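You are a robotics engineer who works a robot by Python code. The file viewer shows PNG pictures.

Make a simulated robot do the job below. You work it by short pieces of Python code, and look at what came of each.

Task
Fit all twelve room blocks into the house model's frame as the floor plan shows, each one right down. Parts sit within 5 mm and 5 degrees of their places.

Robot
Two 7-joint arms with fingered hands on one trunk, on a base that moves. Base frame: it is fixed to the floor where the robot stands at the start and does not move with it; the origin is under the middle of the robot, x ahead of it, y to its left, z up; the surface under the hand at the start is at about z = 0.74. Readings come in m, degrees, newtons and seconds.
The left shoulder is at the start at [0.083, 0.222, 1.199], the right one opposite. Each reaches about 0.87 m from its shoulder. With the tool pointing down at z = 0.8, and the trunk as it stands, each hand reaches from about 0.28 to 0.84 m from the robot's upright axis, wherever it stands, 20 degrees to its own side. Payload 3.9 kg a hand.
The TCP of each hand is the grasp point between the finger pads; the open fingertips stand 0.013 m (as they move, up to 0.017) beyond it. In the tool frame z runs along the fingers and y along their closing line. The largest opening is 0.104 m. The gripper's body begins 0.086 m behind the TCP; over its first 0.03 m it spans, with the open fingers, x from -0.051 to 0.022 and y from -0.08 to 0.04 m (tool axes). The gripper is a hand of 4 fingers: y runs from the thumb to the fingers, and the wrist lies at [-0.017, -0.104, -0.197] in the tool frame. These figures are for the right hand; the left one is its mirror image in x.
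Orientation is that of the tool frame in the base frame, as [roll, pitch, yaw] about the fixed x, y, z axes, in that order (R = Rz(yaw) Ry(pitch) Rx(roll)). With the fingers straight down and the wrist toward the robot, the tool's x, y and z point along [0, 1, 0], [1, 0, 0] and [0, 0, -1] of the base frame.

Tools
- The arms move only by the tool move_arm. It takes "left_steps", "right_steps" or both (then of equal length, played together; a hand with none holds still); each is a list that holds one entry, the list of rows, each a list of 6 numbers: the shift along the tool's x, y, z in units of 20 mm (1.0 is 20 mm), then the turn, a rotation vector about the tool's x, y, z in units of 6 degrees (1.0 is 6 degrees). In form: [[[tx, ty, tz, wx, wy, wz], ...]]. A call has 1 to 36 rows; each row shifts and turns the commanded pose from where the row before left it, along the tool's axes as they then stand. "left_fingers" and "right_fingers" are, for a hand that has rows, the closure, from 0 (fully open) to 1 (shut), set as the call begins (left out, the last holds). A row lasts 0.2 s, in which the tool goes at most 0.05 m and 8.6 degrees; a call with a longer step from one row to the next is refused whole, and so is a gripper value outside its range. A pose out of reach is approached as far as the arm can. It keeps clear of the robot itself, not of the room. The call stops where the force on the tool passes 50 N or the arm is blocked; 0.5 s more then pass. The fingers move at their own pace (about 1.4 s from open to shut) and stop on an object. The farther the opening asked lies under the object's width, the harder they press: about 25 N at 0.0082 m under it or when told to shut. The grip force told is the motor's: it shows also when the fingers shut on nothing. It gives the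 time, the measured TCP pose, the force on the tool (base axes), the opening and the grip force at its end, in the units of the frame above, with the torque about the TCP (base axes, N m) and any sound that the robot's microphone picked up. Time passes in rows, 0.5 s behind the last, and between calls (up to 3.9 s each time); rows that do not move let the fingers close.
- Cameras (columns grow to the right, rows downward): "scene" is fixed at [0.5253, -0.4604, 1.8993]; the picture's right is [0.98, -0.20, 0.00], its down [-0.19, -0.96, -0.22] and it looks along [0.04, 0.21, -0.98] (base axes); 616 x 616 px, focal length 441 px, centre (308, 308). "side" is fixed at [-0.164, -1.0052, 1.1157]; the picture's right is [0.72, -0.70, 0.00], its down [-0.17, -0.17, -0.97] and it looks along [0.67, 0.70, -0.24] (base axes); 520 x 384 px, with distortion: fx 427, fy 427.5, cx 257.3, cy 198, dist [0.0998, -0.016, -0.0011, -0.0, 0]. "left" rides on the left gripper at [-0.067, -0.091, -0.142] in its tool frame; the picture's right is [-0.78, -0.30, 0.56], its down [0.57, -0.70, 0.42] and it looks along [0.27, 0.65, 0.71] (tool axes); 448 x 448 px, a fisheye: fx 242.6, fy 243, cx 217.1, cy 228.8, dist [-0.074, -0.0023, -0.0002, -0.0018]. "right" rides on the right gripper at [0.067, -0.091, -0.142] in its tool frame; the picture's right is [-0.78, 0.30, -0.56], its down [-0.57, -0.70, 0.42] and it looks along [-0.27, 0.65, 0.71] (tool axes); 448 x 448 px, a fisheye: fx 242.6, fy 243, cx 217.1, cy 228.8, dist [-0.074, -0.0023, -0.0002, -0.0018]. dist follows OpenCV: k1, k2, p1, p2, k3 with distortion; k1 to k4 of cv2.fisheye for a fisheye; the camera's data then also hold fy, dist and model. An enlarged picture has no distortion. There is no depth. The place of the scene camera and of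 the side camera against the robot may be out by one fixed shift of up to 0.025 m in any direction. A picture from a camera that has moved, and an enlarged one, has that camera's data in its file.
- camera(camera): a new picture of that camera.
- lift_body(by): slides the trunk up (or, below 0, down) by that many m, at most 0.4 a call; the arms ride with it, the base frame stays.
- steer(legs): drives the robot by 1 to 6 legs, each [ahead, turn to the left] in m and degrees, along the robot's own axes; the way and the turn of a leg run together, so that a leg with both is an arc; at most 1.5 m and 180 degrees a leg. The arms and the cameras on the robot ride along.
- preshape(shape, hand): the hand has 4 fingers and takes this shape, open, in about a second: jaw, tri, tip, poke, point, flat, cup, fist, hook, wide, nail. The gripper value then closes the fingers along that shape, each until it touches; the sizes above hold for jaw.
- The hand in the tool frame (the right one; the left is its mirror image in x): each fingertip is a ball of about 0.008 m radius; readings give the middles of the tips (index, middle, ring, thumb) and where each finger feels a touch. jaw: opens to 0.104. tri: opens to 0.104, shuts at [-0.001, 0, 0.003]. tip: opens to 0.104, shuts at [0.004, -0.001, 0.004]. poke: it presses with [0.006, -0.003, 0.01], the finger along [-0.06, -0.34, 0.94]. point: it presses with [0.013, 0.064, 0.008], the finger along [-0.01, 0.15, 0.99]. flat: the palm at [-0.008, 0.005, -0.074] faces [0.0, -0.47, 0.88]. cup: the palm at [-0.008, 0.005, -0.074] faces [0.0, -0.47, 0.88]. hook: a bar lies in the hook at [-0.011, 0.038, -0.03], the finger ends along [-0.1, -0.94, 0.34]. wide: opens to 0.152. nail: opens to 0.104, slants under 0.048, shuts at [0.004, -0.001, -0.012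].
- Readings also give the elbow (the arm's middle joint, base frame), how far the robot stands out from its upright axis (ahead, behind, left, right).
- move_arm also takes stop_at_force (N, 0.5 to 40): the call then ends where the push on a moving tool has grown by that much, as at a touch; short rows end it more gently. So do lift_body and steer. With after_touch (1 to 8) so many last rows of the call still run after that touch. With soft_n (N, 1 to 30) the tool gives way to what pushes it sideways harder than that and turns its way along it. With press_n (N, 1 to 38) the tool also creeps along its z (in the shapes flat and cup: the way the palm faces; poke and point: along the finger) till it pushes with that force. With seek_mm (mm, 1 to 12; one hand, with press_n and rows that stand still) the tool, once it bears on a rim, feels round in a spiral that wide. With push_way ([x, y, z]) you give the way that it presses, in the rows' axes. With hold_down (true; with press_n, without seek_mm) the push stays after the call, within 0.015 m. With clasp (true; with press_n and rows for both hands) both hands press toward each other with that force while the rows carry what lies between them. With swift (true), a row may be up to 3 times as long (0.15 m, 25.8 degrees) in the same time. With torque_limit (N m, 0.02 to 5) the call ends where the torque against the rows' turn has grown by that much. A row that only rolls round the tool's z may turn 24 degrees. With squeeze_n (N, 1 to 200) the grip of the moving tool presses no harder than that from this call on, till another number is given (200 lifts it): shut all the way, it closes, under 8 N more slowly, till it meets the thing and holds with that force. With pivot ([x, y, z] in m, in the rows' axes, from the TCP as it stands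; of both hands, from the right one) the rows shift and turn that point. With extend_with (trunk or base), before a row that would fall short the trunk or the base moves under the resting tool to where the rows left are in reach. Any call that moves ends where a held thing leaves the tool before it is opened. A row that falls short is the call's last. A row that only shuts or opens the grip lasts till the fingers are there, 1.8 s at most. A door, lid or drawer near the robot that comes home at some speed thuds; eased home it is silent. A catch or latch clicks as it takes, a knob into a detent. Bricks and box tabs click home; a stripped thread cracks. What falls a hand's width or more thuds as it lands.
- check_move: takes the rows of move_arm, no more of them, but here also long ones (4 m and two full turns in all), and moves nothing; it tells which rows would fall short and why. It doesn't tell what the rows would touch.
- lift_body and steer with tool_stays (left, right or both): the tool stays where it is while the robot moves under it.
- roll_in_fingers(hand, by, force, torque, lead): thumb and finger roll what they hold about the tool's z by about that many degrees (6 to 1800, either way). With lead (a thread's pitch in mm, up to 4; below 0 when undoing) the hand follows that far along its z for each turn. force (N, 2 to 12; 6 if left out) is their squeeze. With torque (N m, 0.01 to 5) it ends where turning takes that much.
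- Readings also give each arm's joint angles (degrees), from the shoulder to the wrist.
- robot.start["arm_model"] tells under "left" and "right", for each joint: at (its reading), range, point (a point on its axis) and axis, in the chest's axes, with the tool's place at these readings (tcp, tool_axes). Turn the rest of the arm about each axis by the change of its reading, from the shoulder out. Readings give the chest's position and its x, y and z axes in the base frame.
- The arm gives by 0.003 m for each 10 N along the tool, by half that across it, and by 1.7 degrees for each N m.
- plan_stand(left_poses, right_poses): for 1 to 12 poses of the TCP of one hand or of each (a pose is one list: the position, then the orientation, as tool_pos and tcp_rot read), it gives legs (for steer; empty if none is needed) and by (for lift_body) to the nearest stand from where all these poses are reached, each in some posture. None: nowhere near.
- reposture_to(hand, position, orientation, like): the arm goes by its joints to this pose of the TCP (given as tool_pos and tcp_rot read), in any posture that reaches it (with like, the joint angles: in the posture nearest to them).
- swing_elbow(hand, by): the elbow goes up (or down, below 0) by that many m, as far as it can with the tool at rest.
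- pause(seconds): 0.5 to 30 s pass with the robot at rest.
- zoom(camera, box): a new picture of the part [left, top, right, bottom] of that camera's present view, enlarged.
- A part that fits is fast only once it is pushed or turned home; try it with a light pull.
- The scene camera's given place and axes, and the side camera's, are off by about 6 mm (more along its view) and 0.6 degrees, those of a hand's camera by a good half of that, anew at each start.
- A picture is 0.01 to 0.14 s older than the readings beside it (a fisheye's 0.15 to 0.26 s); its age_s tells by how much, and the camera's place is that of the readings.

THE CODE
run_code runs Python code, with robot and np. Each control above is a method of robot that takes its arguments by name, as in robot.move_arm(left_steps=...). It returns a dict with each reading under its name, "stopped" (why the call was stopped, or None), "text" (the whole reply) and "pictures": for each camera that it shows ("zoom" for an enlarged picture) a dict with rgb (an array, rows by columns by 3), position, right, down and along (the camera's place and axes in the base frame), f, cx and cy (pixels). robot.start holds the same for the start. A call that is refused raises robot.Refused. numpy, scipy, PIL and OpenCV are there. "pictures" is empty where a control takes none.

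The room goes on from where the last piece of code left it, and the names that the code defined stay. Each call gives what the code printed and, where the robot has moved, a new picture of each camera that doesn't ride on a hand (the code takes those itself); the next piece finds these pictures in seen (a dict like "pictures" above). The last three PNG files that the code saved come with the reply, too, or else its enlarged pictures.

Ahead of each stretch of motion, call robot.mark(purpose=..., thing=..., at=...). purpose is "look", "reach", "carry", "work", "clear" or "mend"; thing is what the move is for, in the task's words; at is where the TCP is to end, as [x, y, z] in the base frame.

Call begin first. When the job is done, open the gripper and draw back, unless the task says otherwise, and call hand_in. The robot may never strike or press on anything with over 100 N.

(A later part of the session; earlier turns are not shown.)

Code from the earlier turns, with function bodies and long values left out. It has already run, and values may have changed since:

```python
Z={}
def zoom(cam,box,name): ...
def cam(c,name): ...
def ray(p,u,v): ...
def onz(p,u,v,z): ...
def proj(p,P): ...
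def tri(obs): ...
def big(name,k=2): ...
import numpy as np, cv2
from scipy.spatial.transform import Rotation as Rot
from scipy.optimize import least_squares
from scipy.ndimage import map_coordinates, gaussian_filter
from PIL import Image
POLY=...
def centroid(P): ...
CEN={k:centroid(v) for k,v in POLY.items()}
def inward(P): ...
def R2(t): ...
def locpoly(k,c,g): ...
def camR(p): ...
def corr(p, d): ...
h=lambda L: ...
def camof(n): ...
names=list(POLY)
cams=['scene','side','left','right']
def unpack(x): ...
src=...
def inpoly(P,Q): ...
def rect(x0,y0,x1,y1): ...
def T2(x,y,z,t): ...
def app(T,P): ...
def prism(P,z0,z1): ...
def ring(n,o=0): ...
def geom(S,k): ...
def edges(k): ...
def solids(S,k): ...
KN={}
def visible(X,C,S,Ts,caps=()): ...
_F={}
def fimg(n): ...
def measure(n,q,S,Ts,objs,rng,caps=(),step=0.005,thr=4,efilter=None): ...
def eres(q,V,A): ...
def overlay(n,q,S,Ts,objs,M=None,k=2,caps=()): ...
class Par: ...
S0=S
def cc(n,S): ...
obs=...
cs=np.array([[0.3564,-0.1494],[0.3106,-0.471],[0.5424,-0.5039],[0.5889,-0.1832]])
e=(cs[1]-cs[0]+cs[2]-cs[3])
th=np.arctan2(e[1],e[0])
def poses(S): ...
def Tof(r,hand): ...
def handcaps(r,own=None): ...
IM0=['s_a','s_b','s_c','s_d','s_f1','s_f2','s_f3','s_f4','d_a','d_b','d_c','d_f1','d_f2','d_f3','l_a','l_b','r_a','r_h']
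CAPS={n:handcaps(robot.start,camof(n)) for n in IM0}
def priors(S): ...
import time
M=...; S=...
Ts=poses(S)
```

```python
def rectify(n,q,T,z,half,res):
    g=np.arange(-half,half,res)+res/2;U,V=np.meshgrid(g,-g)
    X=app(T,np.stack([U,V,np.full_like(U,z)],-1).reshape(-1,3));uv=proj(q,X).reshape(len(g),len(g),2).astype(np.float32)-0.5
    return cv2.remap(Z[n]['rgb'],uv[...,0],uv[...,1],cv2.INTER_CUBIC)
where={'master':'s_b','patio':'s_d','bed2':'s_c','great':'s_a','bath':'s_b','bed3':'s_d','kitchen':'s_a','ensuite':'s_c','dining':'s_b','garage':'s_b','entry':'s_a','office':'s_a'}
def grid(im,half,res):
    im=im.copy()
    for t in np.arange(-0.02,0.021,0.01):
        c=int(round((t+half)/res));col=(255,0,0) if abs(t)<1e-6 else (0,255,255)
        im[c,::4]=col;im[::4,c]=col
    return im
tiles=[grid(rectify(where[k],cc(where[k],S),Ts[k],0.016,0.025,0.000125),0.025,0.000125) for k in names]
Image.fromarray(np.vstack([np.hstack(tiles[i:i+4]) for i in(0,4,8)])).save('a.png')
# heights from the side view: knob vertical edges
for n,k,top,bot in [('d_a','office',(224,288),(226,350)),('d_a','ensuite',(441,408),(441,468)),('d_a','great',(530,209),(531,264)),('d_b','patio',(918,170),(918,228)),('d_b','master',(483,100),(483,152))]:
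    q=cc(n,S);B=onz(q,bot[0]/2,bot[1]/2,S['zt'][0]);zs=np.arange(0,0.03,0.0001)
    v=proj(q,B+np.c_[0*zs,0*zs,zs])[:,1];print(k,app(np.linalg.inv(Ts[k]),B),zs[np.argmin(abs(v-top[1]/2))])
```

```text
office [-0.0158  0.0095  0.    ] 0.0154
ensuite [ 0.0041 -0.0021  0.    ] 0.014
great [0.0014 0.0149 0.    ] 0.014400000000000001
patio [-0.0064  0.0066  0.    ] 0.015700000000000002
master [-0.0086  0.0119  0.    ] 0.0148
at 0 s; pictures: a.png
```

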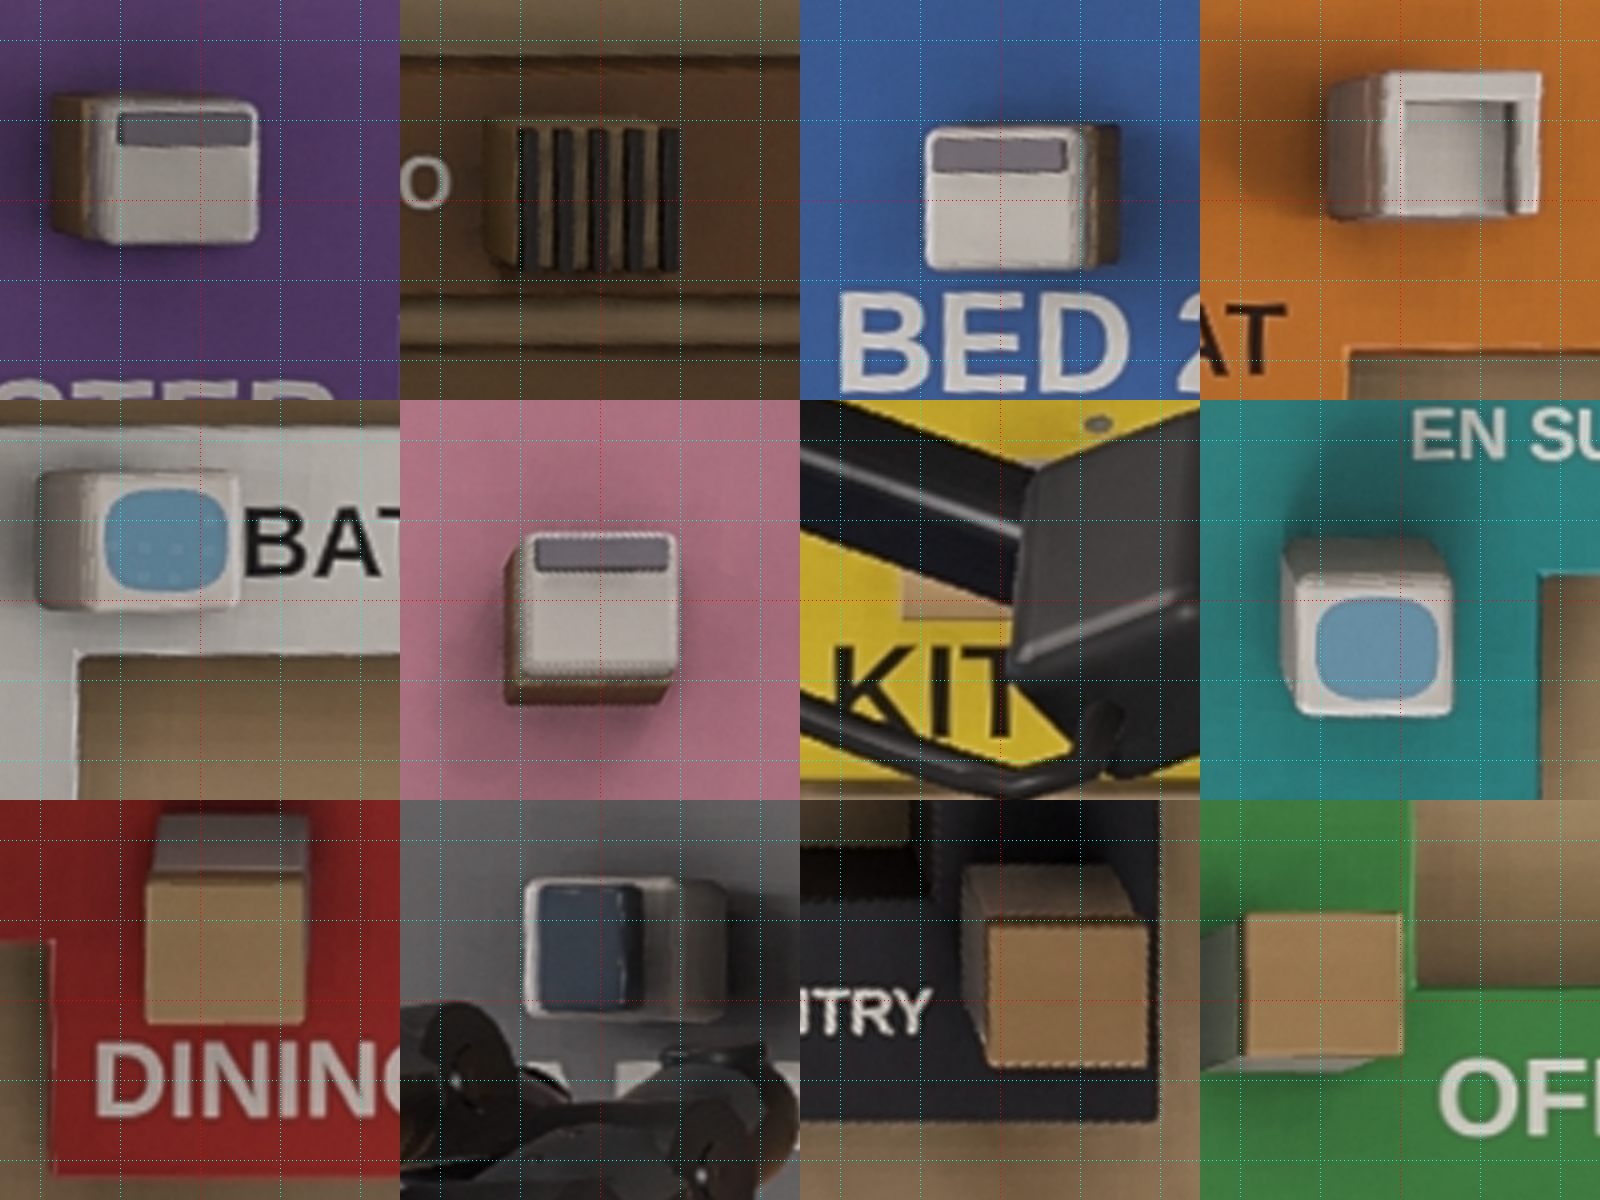

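```python
KN.update({k:np.array(v)/1000 for k,v in dict(master=(-2.6,3.3),patio=(0,0),bed2=(0,0),great=(7.7,7.1),bath=(-4.6,7.4),bed3=(0,0),kitchen=(-2.5,6.5),ensuite=(-3.2,-5.6),dining=(3.2,6.0),garage=(0.2,6.5),entry=(8.5,0.5),office=(-9.5,2.0)).items()})
AM=robot.start['arm_model']
def fk(hand,q,cz=1.1944,full=False):
    m=AM[hand];T=np.eye(4);pts=[];ax=[]
    for i in range(7):
        a=np.array(m['axis'][i]);a=a/np.linalg.norm(a);p=np.array(m['point'][i])
        pts.append(app(T,p));ax.append(T[:3,:3]@a)
        K=np.array([[0,-a[2],a[1]],[a[2],0,-a[0]],[-a[1],a[0],0]]);t=np.radians(q[i]-m['at'][i])
        R=np.eye(3)+np.sin(t)*K+(1-np.cos(t))*K@K;J=np.eye(4);J[:3,:3]=R;J[:3,3]=p-R@p;T=T@J
    E=np.eye(4);E[:3,:3]=np.array(m['tool_axes']).T;E[:3,3]=m['tcp'];T=T@E;T[2,3]+=cz
    pts=np.array(pts)+[0,0,cz]
    return (T,pts,np.array(ax)) if full else T
def ik(hand,Tg,q0,cz=1.1944,it=60,null=0.3):
    rg=np.array(AM[hand]['range']);q=np.array(q0,float);mid=rg.mean(1);hw=(rg[:,1]-rg[:,0])/2
    for n in range(it):
        T,p,a=fk(hand,q,cz,True)
        e=np.r_[Tg[:3,3]-T[:3,3],0.3*Rot.from_matrix(Tg[:3,:3]@T[:3,:3].T).as_rotvec()]
        J=np.vstack([np.cross(a,T[:3,3]-p).T,0.3*a.T]);Ji=J.T@np.linalg.inv(J@J.T+1e-4*np.eye(6))
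        s=(q-mid)/hw;g=-s**5*null*(n<it-8)
        dq=Ji@e+(np.eye(7)-Ji@J)@g;dq*=min(1,0.3/(abs(dq).max()+1e-9))
        q=np.clip(q+np.degrees(dq),rg[:,0],rg[:,1])
    return q,np.linalg.norm(e),np.minimum(q-rg[:,0],rg[:,1]-q).min(),p[3]
def Tdown(p,yaw):
    T=np.eye(4);T[:3,:3]=Rot.from_euler('xyz',[180,0,yaw],degrees=True).as_matrix();T[:3,3]=p;return T
def target(k,S,off=(0,0)):
    F=T2(*S['frame']);c=(CEN[k]-[5,3.5])*S['blk'][0]+np.array(off);return F@T2(c[0],c[1],0.0138,0)
wrap=lambda a:(a+180)%360-180
seeds={'left':[AM['left']['at'],[30,40,0,90,0,0,0],[30,60,-40,90,60,0,-90],[30,60,-40,90,-60,0,90]],'right':[AM['right']['at'],[30,40,0,90,0,0,0],[30,60,-40,90,60,0,-90],[38,43,-43,125,28,-95,63]]}
for k in names:
    p0=app(Ts[k],np.r_[KN[k],0.012]);p1=app(target(k,S),np.r_[KN[k],0.012]);a0=np.degrees(S[k][2]);a1=np.degrees(S['frame'][3])
    print(k,p0,p1,round(wrap(a1-a0)))
    for hand in('left','right'):
        for g in range(4):
            y0=wrap(a0+90*g-90)+90;y1=wrap(a1+90*g-90)+90
            if abs(y0-90)>135 or abs(y1-90)>135: continue
            o=[]
            for p,y in((p0,y0),(p1,y1)):
                R=[ik(hand,Tdown(p,y),s,it=40) for s in seeds[hand]];R=[r for r in R if r[1]<0.002]
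                o.append(max(R,key=lambda r:r[2]) if R else None)
            if all(a is not None for a in o): print('   ',hand,g,round(y0),round(y1),[(a[0].round().astype(int).tolist(),round(a[2])) for a in o])
```

```text
master [0.7124 0.0501 0.7704] [ 0.5306 -0.2386  0.7855] 180
patio [ 0.7461 -0.0841  0.7704] [ 0.5392 -0.3521  0.7855] 180
bed2 [ 0.4993 -0.0509  0.7704] [ 0.5122 -0.439   0.7855] -3
    right 1 -5 -8 [([86, 16, -111, 63, -90, 88, -21], 27), ([71, 70, -102, 80, -112, 76, -48], 39)]
    right 2 85 82 [([22, 32, -61, 108, -1, -78, 76], 36), ([-8, 41, -1, 105, 29, -58, 19], 39)]
    right 3 175 172 [([26, 36, -43, 101, 67, -65, -41], 43), ([39, 72, -72, 52, -37, 69, 62], 46)]
great [0.5083 0.0908 0.7704] [ 0.4915 -0.3366  0.7855] -180
    right 1 172 -8 [([52, 29, -72, 90, 68, -45, -17], 52), ([77, 62, -106, 88, -109, 82, -33], 33)]
    right 3 -8 172 [([63, -20, -68, 31, 42, -109, 160], 3), ([39, 77, -73, 76, -42, 54, 75], 61)]
bath [0.602  0.0596 0.7704] [ 0.4693 -0.4209  0.7855] -180
    right 1 172 -8 [([59, 22, -68, 66, 87, -48, -40], 45), ([71, 75, -102, 91, -115, 78, -41], 37)]
bed3 [ 0.6084 -0.076   0.7704] [ 0.4065 -0.4396  0.7855] -115
    right 1 107 -8 [([35, 36, -58, 92, 22, -55, 48], 52), ([65, 85, -100, 103, -120, 78, -37], 37)]
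    right 2 197 82 [([55, 25, -51, 54, 95, -75, -82], 40), ([-5, 104, -52, 115, -15, -18, 119], 29)]
kitchen [0.4138 0.2692 0.7704] [ 0.4361 -0.3596  0.7855] 1
    right 2 82 82 [([57, -18, -91, 61, 20, -87, 110], 5), ([-20, 14, 3, 123, 11, -67, 8], 21)]
    right 3 172 172 [([56, 3, -82, 78, 50, -44, 9], 26), ([20, 83, -55, 84, -47, 55, 75], 60)]
ensuite [ 0.408  -0.0358  0.7704] [ 0.4504 -0.21    0.7855] 90
    left 2 -8 82 [([66, 43, -98, 91, -66, 30, 119], 49), ([54, 1, -86, 83, 14, -81, 93], 24)]
    right 2 -8 82 [([89, 16, -114, 79, -85, 86, -4], 29), ([-16, 15, -22, 123, -11, -71, 31], 21)]
    right 3 82 172 [([-12, 8, -49, 113, -33, -77, 53], 31), ([26, 71, -54, 93, -68, 49, 102], 51)]
dining [0.7271 0.183  0.7704] [ 0.4217 -0.285   0.7855] 93
garage [0.6422 0.2095 0.7704] [ 0.3956 -0.2206  0.7855] 0
    left 1 -8 -8 [([57, 28, -42, 36, 95, -80, -94], 34), ([56, 12, -78, 90, 64, -49, -14], 35)]
    left 2 82 82 [([31, 45, -49, 89, 28, -50, 44], 55), ([49, -1, -88, 87, 9, -87, 95], 22)]
entry [0.5275 0.2084 0.7704] [ 0.372  -0.3278  0.7855] 109
    right 3 64 172 [([65, -17, -88, 46, 32, -83, 115], 6), ([17, 94, -63, 101, -40, 42, 71], 43)]
office [0.4167 0.0775 0.7704] [ 0.3658 -0.3842  0.7855] -178
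    right 1 170 -8 [([19, 20, -52, 108, 40, -66, -20], 36), ([67, 83, -103, 114, -122, 83, -26], 30)]
    right 3 -10 172 [([87, -5, -111, 51, -80, 93, -9], 18), ([18, 97, -67, 96, -31, 46, 60], 48)]
at 0 s; pictures: none, as the robot has not moved
```

```python
def Rz(a): return Rot.from_euler('z',a,degrees=True).as_matrix()
def G(k,g,tilt=0,hand='right',h=0.009,pp=(0.004,-0.001,0.004)):
    # tool pose in the block's frame
    R=Rot.from_euler('xyz',[180,0,90*g],degrees=True).as_matrix()@Rot.from_euler('y',tilt,degrees=True).as_matrix()
    p=np.array(pp)*[-1 if hand=='left' else 1,1,1]
    T=np.eye(4);T[:3,:3]=R;T[:3,3]=np.r_[KN[k],h]-R@p;return T
def rows_of(T0,path):
    rows=[]
    for T in path:
        R=T0[:3,:3];rows.append(np.r_[R.T@(T[:3,3]-T0[:3,3])/0.02,np.degrees(Rot.from_matrix(R.T@T[:3,:3]).as_rotvec())/6].tolist());T0=T
    return rows
def up(T,dz): T=T.copy();T[2,3]+=dz;return T
def yawof(T): return wrap(np.degrees(np.arctan2(T[1,1],T[0,1])))+90
def interp(A,B,s,sy=None):
    sy=s if sy is None else sy
    ya,yb=yawof(A),yawof(B);Ra=Rz(-ya)@A[:3,:3];Rb=Rz(-yb)@B[:3,:3]
    T=np.eye(4);T[:3,:3]=Rz(ya+(yb-ya)*sy)@Ra@Rot.from_rotvec(Rot.from_matrix(Ra.T@Rb).as_rotvec()*sy).as_matrix();T[:3,3]=A[:3,3]+(B[:3,3]-A[:3,3])*s;return T
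CMD={h:Tof(robot.start,h) for h in('left','right')}
seeds['right']=[[50,29,-72,90,68,-45,-17],[71,70,-102,80,68,-76,132],[22,32,-61,108,-1,-78,76]]
seeds['left']=[AM['left']['at'],[54,1,-86,83,14,-81,93],[57,28,-42,36,95,-80,-94]]
for cz in(1.1944,1.10):
  print('cz',cz)
  for k,hand,g in[('master','right',1),('patio','right',1),('dining','left',2),('entry','left',2),('entry','right',3),('kitchen','left',1),('kitchen','left',2),('kitchen','right',3)]:
    s=''
    for tilt in(-20,-10,0,10,20):
        o=[]
        for T in(Ts[k]@G(k,g,tilt,hand),target(k,S)@G(k,g,tilt,hand)):
            R=[ik(hand,T,sd,cz,it=40) for sd in seeds[hand]];R=[r for r in R if r[1]<0.002]
            o.append(round(max(r[2] for r in R)) if R else None)
        s+=f' {tilt}:{o}'
    print(k,hand,g,s)
```

```text
cz 1.1944
master right 1  -20:[32, 20] -10:[None, 14] 0:[None, 8] 10:[None, 13] 20:[None, 17]
patio right 1  -20:[19, 20] -10:[None, 21] 0:[None, 18] 10:[None, 19] 20:[None, 25]
dining left 2  -20:[None, 20] -10:[None, 16] 0:[None, 10] 10:[None, 3] 20:[None, None]
entry left 2  -20:[22, 12] -10:[31, 7] 0:[49, 1] 10:[49, None] 20:[52, None]
entry right 3  -20:[None, 26] -10:[None, 37] 0:[9, 42] 10:[16, 49] 20:[19, 43]
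kitchen left 1  -20:[41, None] -10:[47, None] 0:[49, None] 10:[44, 4] 20:[38, 8]
kitchen left 2  -20:[27, 6] -10:[21, None] 0:[17, None] 10:[16, None] 20:[17, None]
kitchen right 3  -20:[26, 49] -10:[27, 51] 0:[27, 58] 10:[25, 54] 20:[21, 40]
cz 1.1
master right 1  -20:[45, 18] -10:[35, 14] 0:[None, 4] 10:[None, 5] 20:[None, 11]
patio right 1  -20:[54, 17] -10:[19, 18] 0:[None, 18] 10:[None, 13] 20:[None, 17]
dining left 2  -20:[None, 24] -10:[None, 22] 0:[None, 17] 10:[None, 11] 20:[41, 2]
entry left 2  -20:[19, 16] -10:[28, 13] 0:[37, 8] 10:[48, 0] 20:[51, None]
entry right 3  -20:[None, 17] -10:[9, 24] 0:[19, 22] 10:[24, 27] 20:[26, 34]
kitchen left 1  -20:[37, None] -10:[33, None] 0:[26, 8] 10:[19, 14] 20:[27, 16]
kitchen left 2  -20:[15, 13] -10:[7, 8] 0:[3, None] 10:[2, None] 20:[3, None]
kitchen right 3  -20:[32, 32] -10:[34, 40] 0:[34, 35] 10:[30, 41] 20:[28, 30]
at 0 s; pictures: none, as the robot has not moved
```

```python
# analytic-ish IK by elbow sweep is replaced by a fast numeric one from a few seeds
def best(hand,T,B,cz):
    T=np.linalg.inv(B)@T
    w=app(T,np.array([-0.017,-0.104,-0.197]))
    if np.linalg.norm(w-[0.085,-0.222,cz])>0.66: return None
    R=[ik(hand,T,sd,cz,it=25) for sd in seeds[hand][:2]];R=[r for r in R if r[1]<0.002]
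    if not R: return None
    return max(R,key=lambda r:r[2])
t0=time.time()
for (dx,dy,hd) in[(0,0,25),(0,0,35),(0.04,0.01,20),(0.04,0.015,30),(0.06,0.01,12)]:
  for cz in(1.1944,):
    B=T2(dx,dy,0,np.radians(hd));s=''
    for k in names:
        bb=[]
        for g in range(4):
            A=Ts[k]@G(k,g);C=target(k,S)@G(k,g)
            if abs(yawof(A)-90)>135 or abs(yawof(C)-90)>135: continue
            a=best('right',A,B,cz)
            if a is None: continue
            c=best('right',C,B,cz)
            if c is None: continue
            bb.append((g,round(a[2]),round(c[2])))
        s+=f'\n   {k}:{bb}'
    print(dx,dy,hd,cz,s,time.time()-t0)
for z in(0.15,0.2,0.25): print(z,[onz(cc('s_a',S)|{'f':441.1,'cx':308,'cy':308},u,v,z)[:2] for u,v in[(180,276),(189,335),(92,330),(160,258),(160,374)]])
print([onz(cc('s_a',S)|{'f':441.1,'cx':308,'cy':308},u,v,0.74)[:2] for u,v in[(195,130),(198,569),(374,125),(402,371),(325,381)]])
```

```text
0 0 25 1.1944 
   master:[]
   patio:[(1, 44, 8), (3, 24, 45)]
   bed2:[(1, 5, 13), (2, 19, 1), (3, 38, 34)]
   great:[(1, 31, 1), (3, 6, 32)]
   bath:[(1, 48, 6)]
   bed3:[]
   kitchen:[(2, 20, 3), (3, 42, 11)]
   ensuite:[(2, 20, 9), (3, 13, 27)]
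   dining:[(3, 47, 5)]
   garage:[(2, 44, 5), (3, 55, 14)]
   entry:[(3, 22, 24)]
   office:[(3, 22, 27)] 1.4870123863220215
0 0 35 1.1944 
   master:[(3, 14, 21)]
   patio:[(1, 54, 5), (3, 19, 14)]
   bed2:[(1, 8, 8)]
   great:[]
   bath:[(1, 40, 1)]
   bed3:[]
   kitchen:[(3, 35, 29)]
   ensuite:[(2, 13, 7), (3, 9, 19)]
   dining:[(3, 50, 24)]
   garage:[(2, 41, 4), (3, 65, 12)]
   entry:[(3, 20, 25)]
   office:[(1, 18, 3), (3, 23, 28)] 3.097508668899536
0.04 0.01 20 1.1944 
   master:[]
   patio:[(1, 56, 6), (3, 20, 44)]
   bed2:[(1, 10, 11), (2, 17, 0), (3, 34, 35)]
   great:[(1, 28, 0), (3, 10, 33)]
   bath:[(1, 42, 5)]
   bed3:[]
   kitchen:[(2, 18, 6), (3, 40, 14)]
   ensuite:[(2, 18, 6), (3, 12, 24)]
   dining:[(3, 45, 8)]
   garage:[(2, 40, 4), (3, 54, 11)]
   entry:[(2, 3, 8), (3, 19, 7)]
   office:[(3, 23, 2)] 4.587426662445068
0.04 0.015 30 1.1944 
   master:[(3, 6, 23)]
   patio:[(1, 55, 3), (3, 13, 19)]
   bed2:[(1, 12, 6)]
   great:[]
   bath:[]
   bed3:[(1, 24, 0)]
   kitchen:[(3, 32, 28)]
   ensuite:[(2, 10, 5), (3, 8, 15)]
   dining:[(3, 46, 21)]
   garage:[(2, 38, 3), (3, 58, 8)]
   entry:[(3, 16, 22)]
   office:[(1, 14, 1), (3, 23, 27)] 6.167566537857056
0.06 0.01 12 1.1944 
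   master:[]
   patio:[(1, 55, 8), (3, 20, 50)]
   bed2:[(1, 9, 13), (2, 20, 9), (3, 23, 48)]
   great:[(1, 31, 2), (3, 8, 44)]
   bath:[(1, 45, 7)]
   bed3:[(1, 30, 2)]
   kitchen:[(2, 19, 18), (3, 41, 32)]
   ensuite:[(2, 21, 6), (3, 15, 28)]
   dining:[(3, 32, 28)]
   garage:[(2, 36, 2), (3, 43, 17)]
   entry:[(3, 20, 10)]
   office:[(3, 22, 8)] 7.334150791168213
0.15 [array([0.1213, 0.1529]), array([ 0.123 , -0.0987]), array([-0.256 , -0.0022]), array([0.0503, 0.2466]), array([-0.0107, -0.2302])]
0.2 [array([0.1329, 0.1356]), array([ 0.1346, -0.1089]), array([-0.2337, -0.0151]), array([0.0639, 0.2266]), array([ 0.0046, -0.2367])]
0.25 [array([0.1445, 0.1182]), array([ 0.1461, -0.119 ]), array([-0.2114, -0.028 ]), array([0.0775, 0.2067]), array([ 0.0199, -0.2431])]
[array([0.363 , 0.3863]), array([ 0.2004, -0.7844]), array([0.8878, 0.3   ]), array([ 0.794 , -0.4231]), array([ 0.5901, -0.4087])]
at 0 s; pictures: none, as the robot has not moved
```

```python
def rod(a,t):
    K=np.array([[0,-a[2],a[1]],[a[2],0,-a[0]],[-a[1],a[0],0]])
    return np.eye(3)+np.sin(t)[:,None,None]*K+(1-np.cos(t))[:,None,None]*(K@K)
def bfk(hand,Q):
    m=AM[hand];N=len(Q);R=np.tile(np.eye(3),(N,1,1));t=np.zeros((N,3));P=[];A=[]
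    for i in range(7):
        a=np.array(m['axis'][i]);a=a/np.linalg.norm(a);p=np.array(m['point'][i])
        P.append(R@p+t);A.append(R@a);Ri=rod(a,np.radians(Q[:,i]-m['at'][i]));t=t+np.einsum('nij,nj->ni',R,p-Ri@p);R=R@Ri
    return R@np.array(m['tcp'])+t,R@np.array(m['tool_axes']).T,np.stack(P,1),np.stack(A,1)
rs=np.random.RandomState(0)
def bik(hand,T,cz=1.1944,N=80,it=22):
    rg=np.array(AM[hand]['range']);Q=np.c_[rs.uniform(-10,90,N),rs.uniform(-10,110,N),rs.uniform(-120,20,N),rs.uniform(50,120,N),rs.uniform(-20,100,N),rs.uniform(-90,-40,N),rs.uniform(-90,140,N)]
    tg=T[:3,3]-[0,0,cz]
    for n in range(it):
        p,R,P,A=bfk(hand,Q);e=np.c_[tg-p,0.3*Rot.from_matrix(T[:3,:3]@R.transpose(0,2,1)).as_rotvec()]
        J=np.concatenate([np.cross(A,p[:,None]-P),0.3*A],2).transpose(0,2,1)
        dq=np.einsum('nji,nj->ni',J,np.linalg.solve(J@J.transpose(0,2,1)+1e-4*np.eye(6),e[...,None])[...,0])
        dq*=np.minimum(1,0.5/(abs(dq).max(1)+1e-9))[:,None];Q=Q+np.degrees(dq)
    Q=wrap(Q);fl=Q[:,5]>0;Q[fl,4]=wrap(Q[fl,4]+180);Q[fl,5]*=-1;Q[fl,6]=wrap(Q[fl,6]+180)
    mg=np.minimum(Q-rg[:,0],rg[:,1]-Q);mg[:,3]=np.minimum(Q[:,3]-20,mg[:,3]);mg=mg.min(1)
    ok=(np.linalg.norm(e,axis=1)<0.002)&(mg>0)
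    o=np.argsort(-mg[ok]);return Q[ok][o],mg[ok][o],P[ok][o,3]+[0,0,cz]
def study(dx,dy,hd,cz,hand='right',ks=names):
    Bi=np.linalg.inv(T2(dx,dy,0,np.radians(hd)));s=''
    for k in ks:
        bb=[]
        for g in range(4):
            A=Ts[k]@G(k,g,0,hand);C=target(k,S)@G(k,g,0,hand)
            if abs(yawof(A)-90)>125 or abs(yawof(C)-90)>125: continue
            a=bik(hand,Bi@A,cz)[1]
            if not len(a): continue
            c=bik(hand,Bi@C,cz)[1]
            if not len(c): continue
            bb.append((g,round(a[0]),round(c[0])))
        s+=f' {k}:{bb}'
    print((dx,dy,hd,cz),s)
for a in[(0,0,0,1.1944),(0.08,0,0,1.1944),(0,0,20,1.1944),(0.05,0.005,12,1.1944),(0.05,0.005,12,1.13),(0.05,0.01,20,1.1944)]: study(*a)
study(0.08,0,0,1.1944,'left',['garage','dining','entry','kitchen','ensuite'])
```

```text
(0, 0, 0, 1.1944)  master:[] patio:[] bed2:[(2, 38, 40), (3, 44, 44)] great:[(1, 54, 14), (3, 6, 51)] bath:[(1, 45, 22)] bed3:[(1, 53, 21), (2, 32, 31)] kitchen:[(2, 7, 23), (3, 28, 43)] ensuite:[(2, 10, 22), (3, 30, 32)] dining:[] garage:[] entry:[(3, 9, 32)] office:[(1, 37, 16), (3, 6, 35)]
(0.08, 0, 0, 1.1944)  master:[(1, 31, 8)] patio:[(1, 23, 14)] bed2:[(1, 6, 22), (2, 29, 39), (3, 47, 46)] great:[(1, 41, 11), (3, 2, 35)] bath:[(1, 54, 19), (3, 4, 44)] bed3:[(1, 39, 17), (2, 57, 18)] kitchen:[(2, 6, 16), (3, 29, 35)] ensuite:[(2, 22, 11), (3, 24, 30)] dining:[] garage:[(2, 15, 5), (3, 24, 29)] entry:[(3, 14, 17)] office:[(1, 39, 16), (3, 19, 26)]
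(0, 0, 20, 1.1944)  master:[(1, 31, 9)] patio:[(1, 12, 19)] bed2:[(1, 4, 27), (2, 27, 33), (3, 34, 43)] great:[(1, 56, 15), (3, 7, 40)] bath:[(1, 55, 22), (3, 6, 35)] bed3:[(1, 39, 20), (2, 52, 18)] kitchen:[(2, 29, 18), (3, 47, 32)] ensuite:[(2, 21, 13), (3, 20, 22)] dining:[(3, 22, 24)] garage:[(2, 43, 5), (3, 36, 16)] entry:[(3, 31, 22)] office:[(1, 37, 15), (3, 19, 25)]
(0.05, 0.005, 12, 1.1944)  master:[(1, 42, 8)] patio:[(1, 33, 16), (3, 8, 48)] bed2:[(1, 8, 25), (2, 25, 33), (3, 44, 45)] great:[(1, 36, 13), (3, 6, 38)] bath:[(1, 50, 21), (3, 1, 37)] bed3:[(1, 35, 26), (2, 55, 15)] kitchen:[(2, 21, 19), (3, 45, 31)] ensuite:[(2, 23, 9), (3, 20, 34)] dining:[(3, 27, 22)] garage:[(2, 34, 3), (3, 43, 16)] entry:[(3, 28, 18)] office:[(1, 33, 16), (3, 22, 25)]
(0.05, 0.005, 12, 1.13)  master:[(1, 52, 4)] patio:[(1, 45, 15), (3, 21, 43)] bed2:[(1, 8, 21), (2, 17, 23), (3, 37, 40)] great:[(1, 29, 11), (3, 8, 31)] bath:[(1, 43, 14)] bed3:[(1, 28, 14), (2, 48, 15)] kitchen:[(2, 22, 10), (3, 39, 25)] ensuite:[(2, 16, 3), (3, 10, 20)] dining:[(3, 37, 14)] garage:[(3, 51, 16)] entry:[(3, 26, 14)] office:[(1, 16, 8), (3, 23, 18)]
(0.05, 0.01, 20, 1.1944)  master:[(1, 54, 9), (3, 15, 31)] patio:[(1, 45, 17), (3, 18, 39)] bed2:[(1, 12, 27), (2, 20, 27), (3, 36, 34)] great:[(1, 30, 14), (3, 11, 33)] bath:[(1, 43, 20), (3, 0, 29)] bed3:[(1, 30, 20), (2, 49, 16)] kitchen:[(1, 10, 15), (2, 27, 13), (3, 41, 26)] ensuite:[(2, 17, 6), (3, 16, 22)] dining:[(3, 45, 18)] garage:[(2, 41, 3), (3, 57, 10)] entry:[(2, 7, 9), (3, 25, 17)] office:[(1, 20, 13), (3, 26, 20)]
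(0.08, 0, 0, 1.1944)  garage:[(1, 51, 38), (2, 41, 21)] dining:[] entry:[] kitchen:[(1, 40, 8)] ensuite:[(2, 40, 26)]
at 0 s; pictures: none, as the robot has not moved
```

```python
zoom('side',[60,230,300,384],'d_low');big('d_low')
zoom('scene',[70,220,250,400],'s_base')
zoom('right',[0,280,150,448],'r_low');big('r_low')
print(robot.plan_stand(right_poses=[np.r_[T[:3,3],Rot.from_matrix(T[:3,:3]).as_euler('xyz',degrees=True)].tolist() for k,g in [('master',1),('patio',1),('dining',3),('garage',3),('office',1),('entry',3)] for T in (Ts[k]@G(k,g),target(k,S)@G(k,g))]))
```

```text
d_low (385, 520, 3) {'position': array([-0.164 , -1.0052,  1.1157]), 'right': array([ 0.7189, -0.6951,  0.    ]), 'down': array([-0.1677, -0.1734, -0.9705]), 'along': array([ 0.6746,  0.6977, -0.2412]), 'f': 941.0, 'cx': 426.0, 'cy': -43.4, 'age_s': 0.044}
s_base (616, 616, 3) {'position': array([ 0.5253, -0.4604,  1.8993]), 'right': array([ 0.9804, -0.1971,  0.    ]), 'down': array([-0.1925, -0.9571, -0.2164]), 'along': array([ 0.0427,  0.2122, -0.9763]), 'f': 1509.5, 'cx': 814.5, 'cy': 301.2, 'age_s': 0.051}
r_low (448, 448, 3) {'position': array([ 0.3552, -0.3427,  1.155 ]), 'right': array([ 0.2961, -0.7757,  0.5573]), 'down': array([-0.7018, -0.5724, -0.4239]), 'along': array([ 0.6478, -0.2657, -0.7139]), 'f': 233.0, 'cx': 499.5, 'cy': -51.9, 'age_s': 0.219}
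{'stopped': None, 'text': 'legs: [[0.0, 60.0]]\nby: -0.1', 'legs': [[0.0, 60.0]], 'by': -0.1, 'pictures': {}}
at 0 s; pictures: scene, side, d_low.png, s_base.png, r_low.png
```

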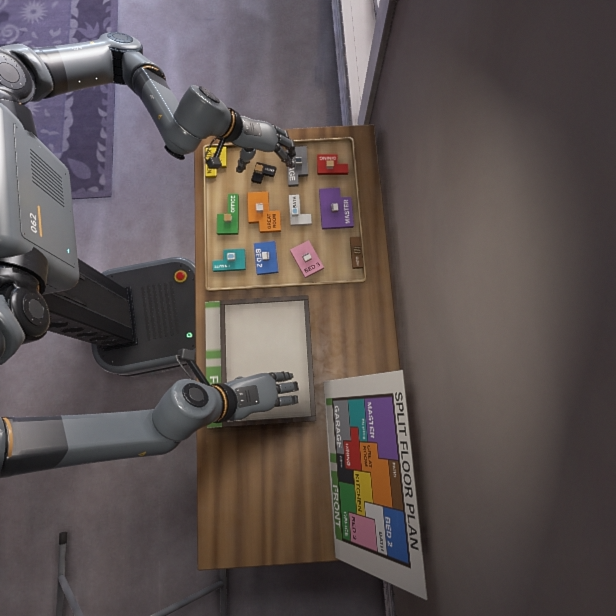

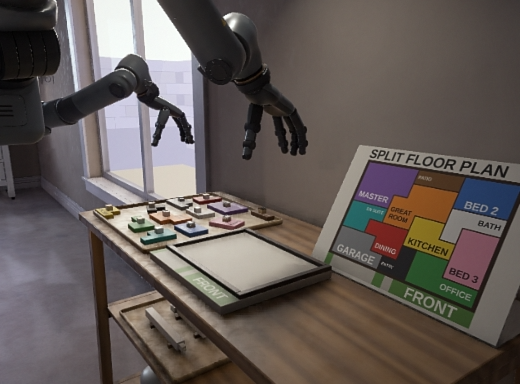

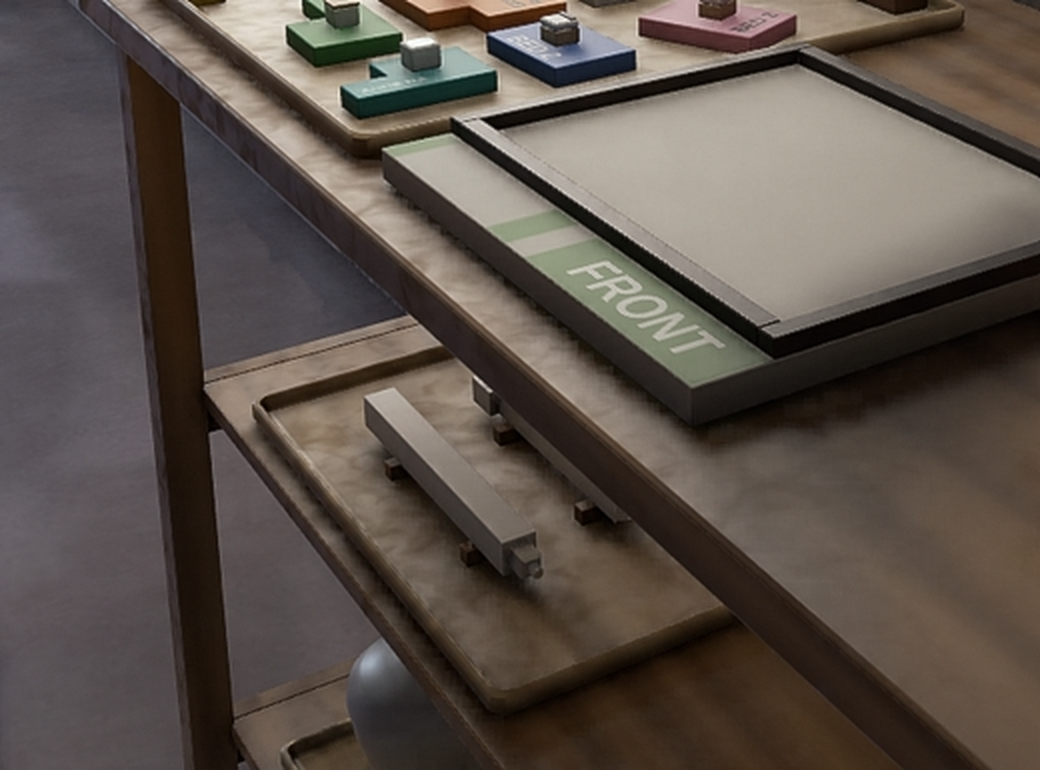

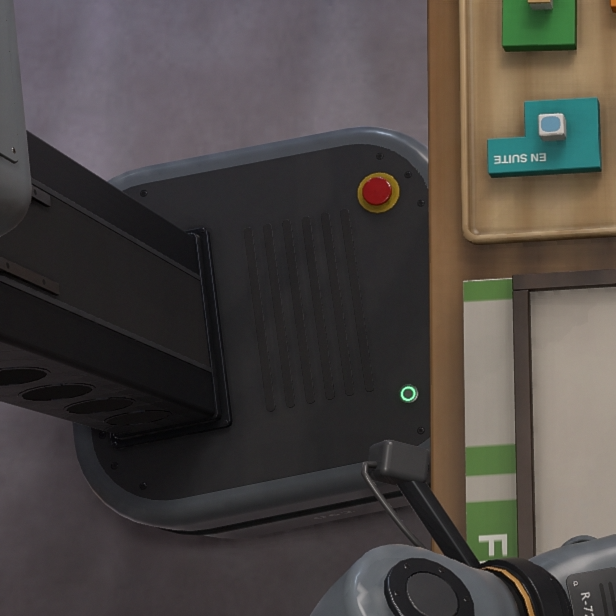

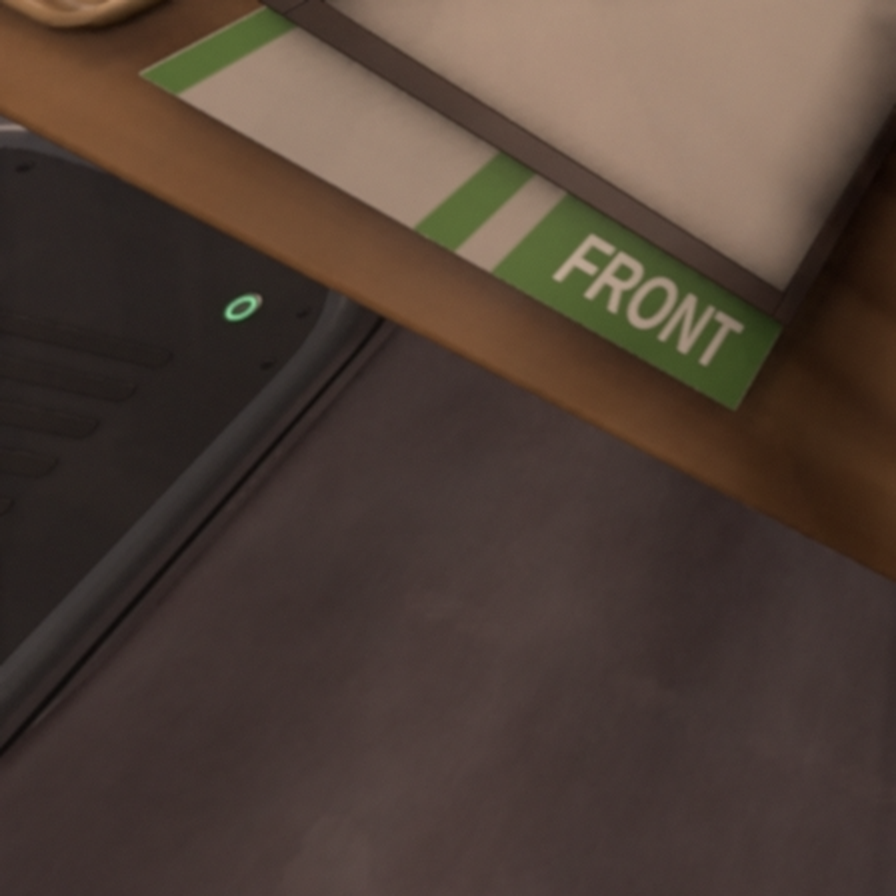

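```python
for a in[(0.025,0.004,16,1.1944),(0.025,0.005,22,1.1944),(0.02,0.005,28,1.1944),(0.025,0.005,22,1.25)]: study(*a)
Bi=np.linalg.inv(T2(0.025,0.005,0,np.radians(22)))
for k,g in[('master',1),('patio',1),('office',1),('great',1),('garage',3),('dining',3)]:
    for T in (Ts[k]@G(k,g),target(k,S)@G(k,g)):
        Q,m,E=bik('right',Bi@T,N=200);print(k,round(yawof(T)),[(Q[i].round().astype(int).tolist(),round(m[i]),E[i].round(2)) for i in (0,len(Q)//2)])
```

```text
(0.025, 0.004, 16, 1.1944)  master:[(1, 37, 9)] patio:[(1, 25, 18)] bed2:[(1, 6, 26), (2, 26, 30), (3, 44, 42)] great:[(1, 38, 14), (3, 4, 40)] bath:[(1, 52, 29), (3, 3, 37)] bed3:[(1, 37, 19), (2, 55, 19)] kitchen:[(2, 27, 21), (3, 46, 33)] ensuite:[(2, 23, 10), (3, 20, 19)] dining:[(3, 26, 22)] garage:[(2, 39, 4), (3, 40, 13)] entry:[(3, 29, 20)] office:[(1, 24, 17), (3, 21, 22)]
(0.025, 0.005, 22, 1.1944)  master:[(1, 47, 6)] patio:[(1, 36, 18), (3, 23, 40)] bed2:[(1, 9, 27), (2, 22, 29), (3, 43, 36)] great:[(1, 33, 14), (3, 8, 35)] bath:[(1, 47, 22), (3, 2, 31)] bed3:[(1, 33, 19), (2, 54, 23)] kitchen:[(1, 6, 14), (2, 27, 12), (3, 56, 27)] ensuite:[(2, 19, 7), (3, 17, 19)] dining:[(3, 39, 20)] garage:[(2, 45, 4), (3, 51, 13)] entry:[(3, 26, 19)] office:[(1, 20, 15), (3, 24, 21)]
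(0.02, 0.005, 28, 1.1944)  master:[(1, 53, 10), (3, 16, 33)] patio:[(1, 41, 18), (3, 20, 34)] bed2:[(1, 11, 32), (2, 20, 29), (3, 36, 31)] great:[(1, 31, 16), (3, 11, 29)] bath:[(1, 44, 19), (3, 3, 27)] bed3:[(1, 29, 20), (2, 51, 18)] kitchen:[(1, 12, 15), (2, 24, 11), (3, 39, 24)] ensuite:[(2, 15, 7), (3, 14, 17)] dining:[(3, 47, 20)] garage:[(2, 44, 4), (3, 58, 13)] entry:[(2, 10, 6), (3, 24, 19)] office:[(1, 20, 14), (3, 26, 19)]
(0.025, 0.005, 22, 1.25)  master:[(1, 35, 12)] patio:[(1, 18, 21)] bed2:[(1, 9, 28), (2, 30, 38), (3, 45, 43)] great:[(1, 48, 18), (3, 6, 38)] bath:[(1, 55, 25), (3, 8, 35)] bed3:[(1, 41, 25), (2, 56, 25)] kitchen:[(2, 28, 20), (3, 50, 31)] ensuite:[(2, 25, 17), (3, 26, 33)] dining:[(3, 23, 28)] garage:[(2, 43, 14), (3, 39, 22)] entry:[(3, 28, 26)] office:[(1, 29, 23), (3, 22, 24)]
master 172 [([49, 47, -57, 67, 97, -48, -47], 47, array([ 0.29, -0.38,  1.08])), ([40, 38, -36, 67, 79, -59, -48], 47, array([ 0.28, -0.36,  1.04]))]
master -8 [([2, -13, 17, 103, -51, -105, 92], 10, array([ 0.11, -0.17,  0.91])), ([6, -20, 25, 102, -58, -99, 88], 3, array([ 0.12, -0.14,  0.92]))]
patio 172 [([40, 49, -36, 56, 96, -63, -66], 36, array([ 0.27, -0.4 ,  1.07])), ([35, 37, -12, 55, 74, -73, -68], 35, array([ 0.26, -0.37,  1.03]))]
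patio -8 [([-10, 81, -27, 116, 47, -96, 154], 18, array([ 0.07, -0.51,  1.13])), ([31, 97, -76, 119, 59, -81, 164], 8, array([ 0.13, -0.51,  1.22]))]
office 170 [([-5, 33, -20, 113, 49, -63, -35], 31, array([ 0.07, -0.37,  0.95])), ([37, 68, -84, 128, 24, -32, 34], 16, array([ 0.21, -0.47,  1.1 ]))]
office -8 [([-36, -6, 17, 129, -30, -96, 89], 15, array([-0.07, -0.19,  0.94])), ([-52, 39, 2, 134, 4, -102, 130], 10, array([-0.14, -0.38,  1.05]))]
great 172 [([68, 63, -105, 96, 110, -13, -36], 42, array([ 0.29, -0.42,  1.18])), ([24, 54, -53, 115, 53, -45, -5], 29, array([ 0.19, -0.44,  1.04]))]
great -8 [([-21, 77, -19, 124, 41, -100, 157], 15, array([ 0.03, -0.5 ,  1.12])), ([-23, 52, -8, 121, 20, -112, 138], 3, array([-0.01, -0.45,  1.02]))]
garage 172 [([65, 36, -83, 71, 92, -32, -20], 51, array([ 0.35, -0.32,  1.11])), ([75, 36, -98, 70, 108, -24, -23], 49, array([ 0.36, -0.3 ,  1.15]))]
garage 172 [([-54, 130, -5, 117, -146, -25, -149], 12, array([ 0.16, -0.46,  1.32])), ([-41, 26, 20, 134, 71, -83, -66], 10, array([-0.11, -0.34,  0.99]))]
dining 79 [([75, 23, -105, 59, 52, -58, 109], 39, array([ 0.37, -0.25,  1.13])), ([52, 14, -57, 51, 14, -69, 86], 31, array([ 0.32, -0.23,  1.03]))]
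dining 172 [([-46, 45, 25, 124, 89, -72, -71], 20, array([-0.1 , -0.42,  1.06])), ([-20, 118, -55, 119, -155, -30, -162], 9, array([ 0.09, -0.49,  1.3 ]))]
at 0 s; pictures: none, as the robot has not moved
```

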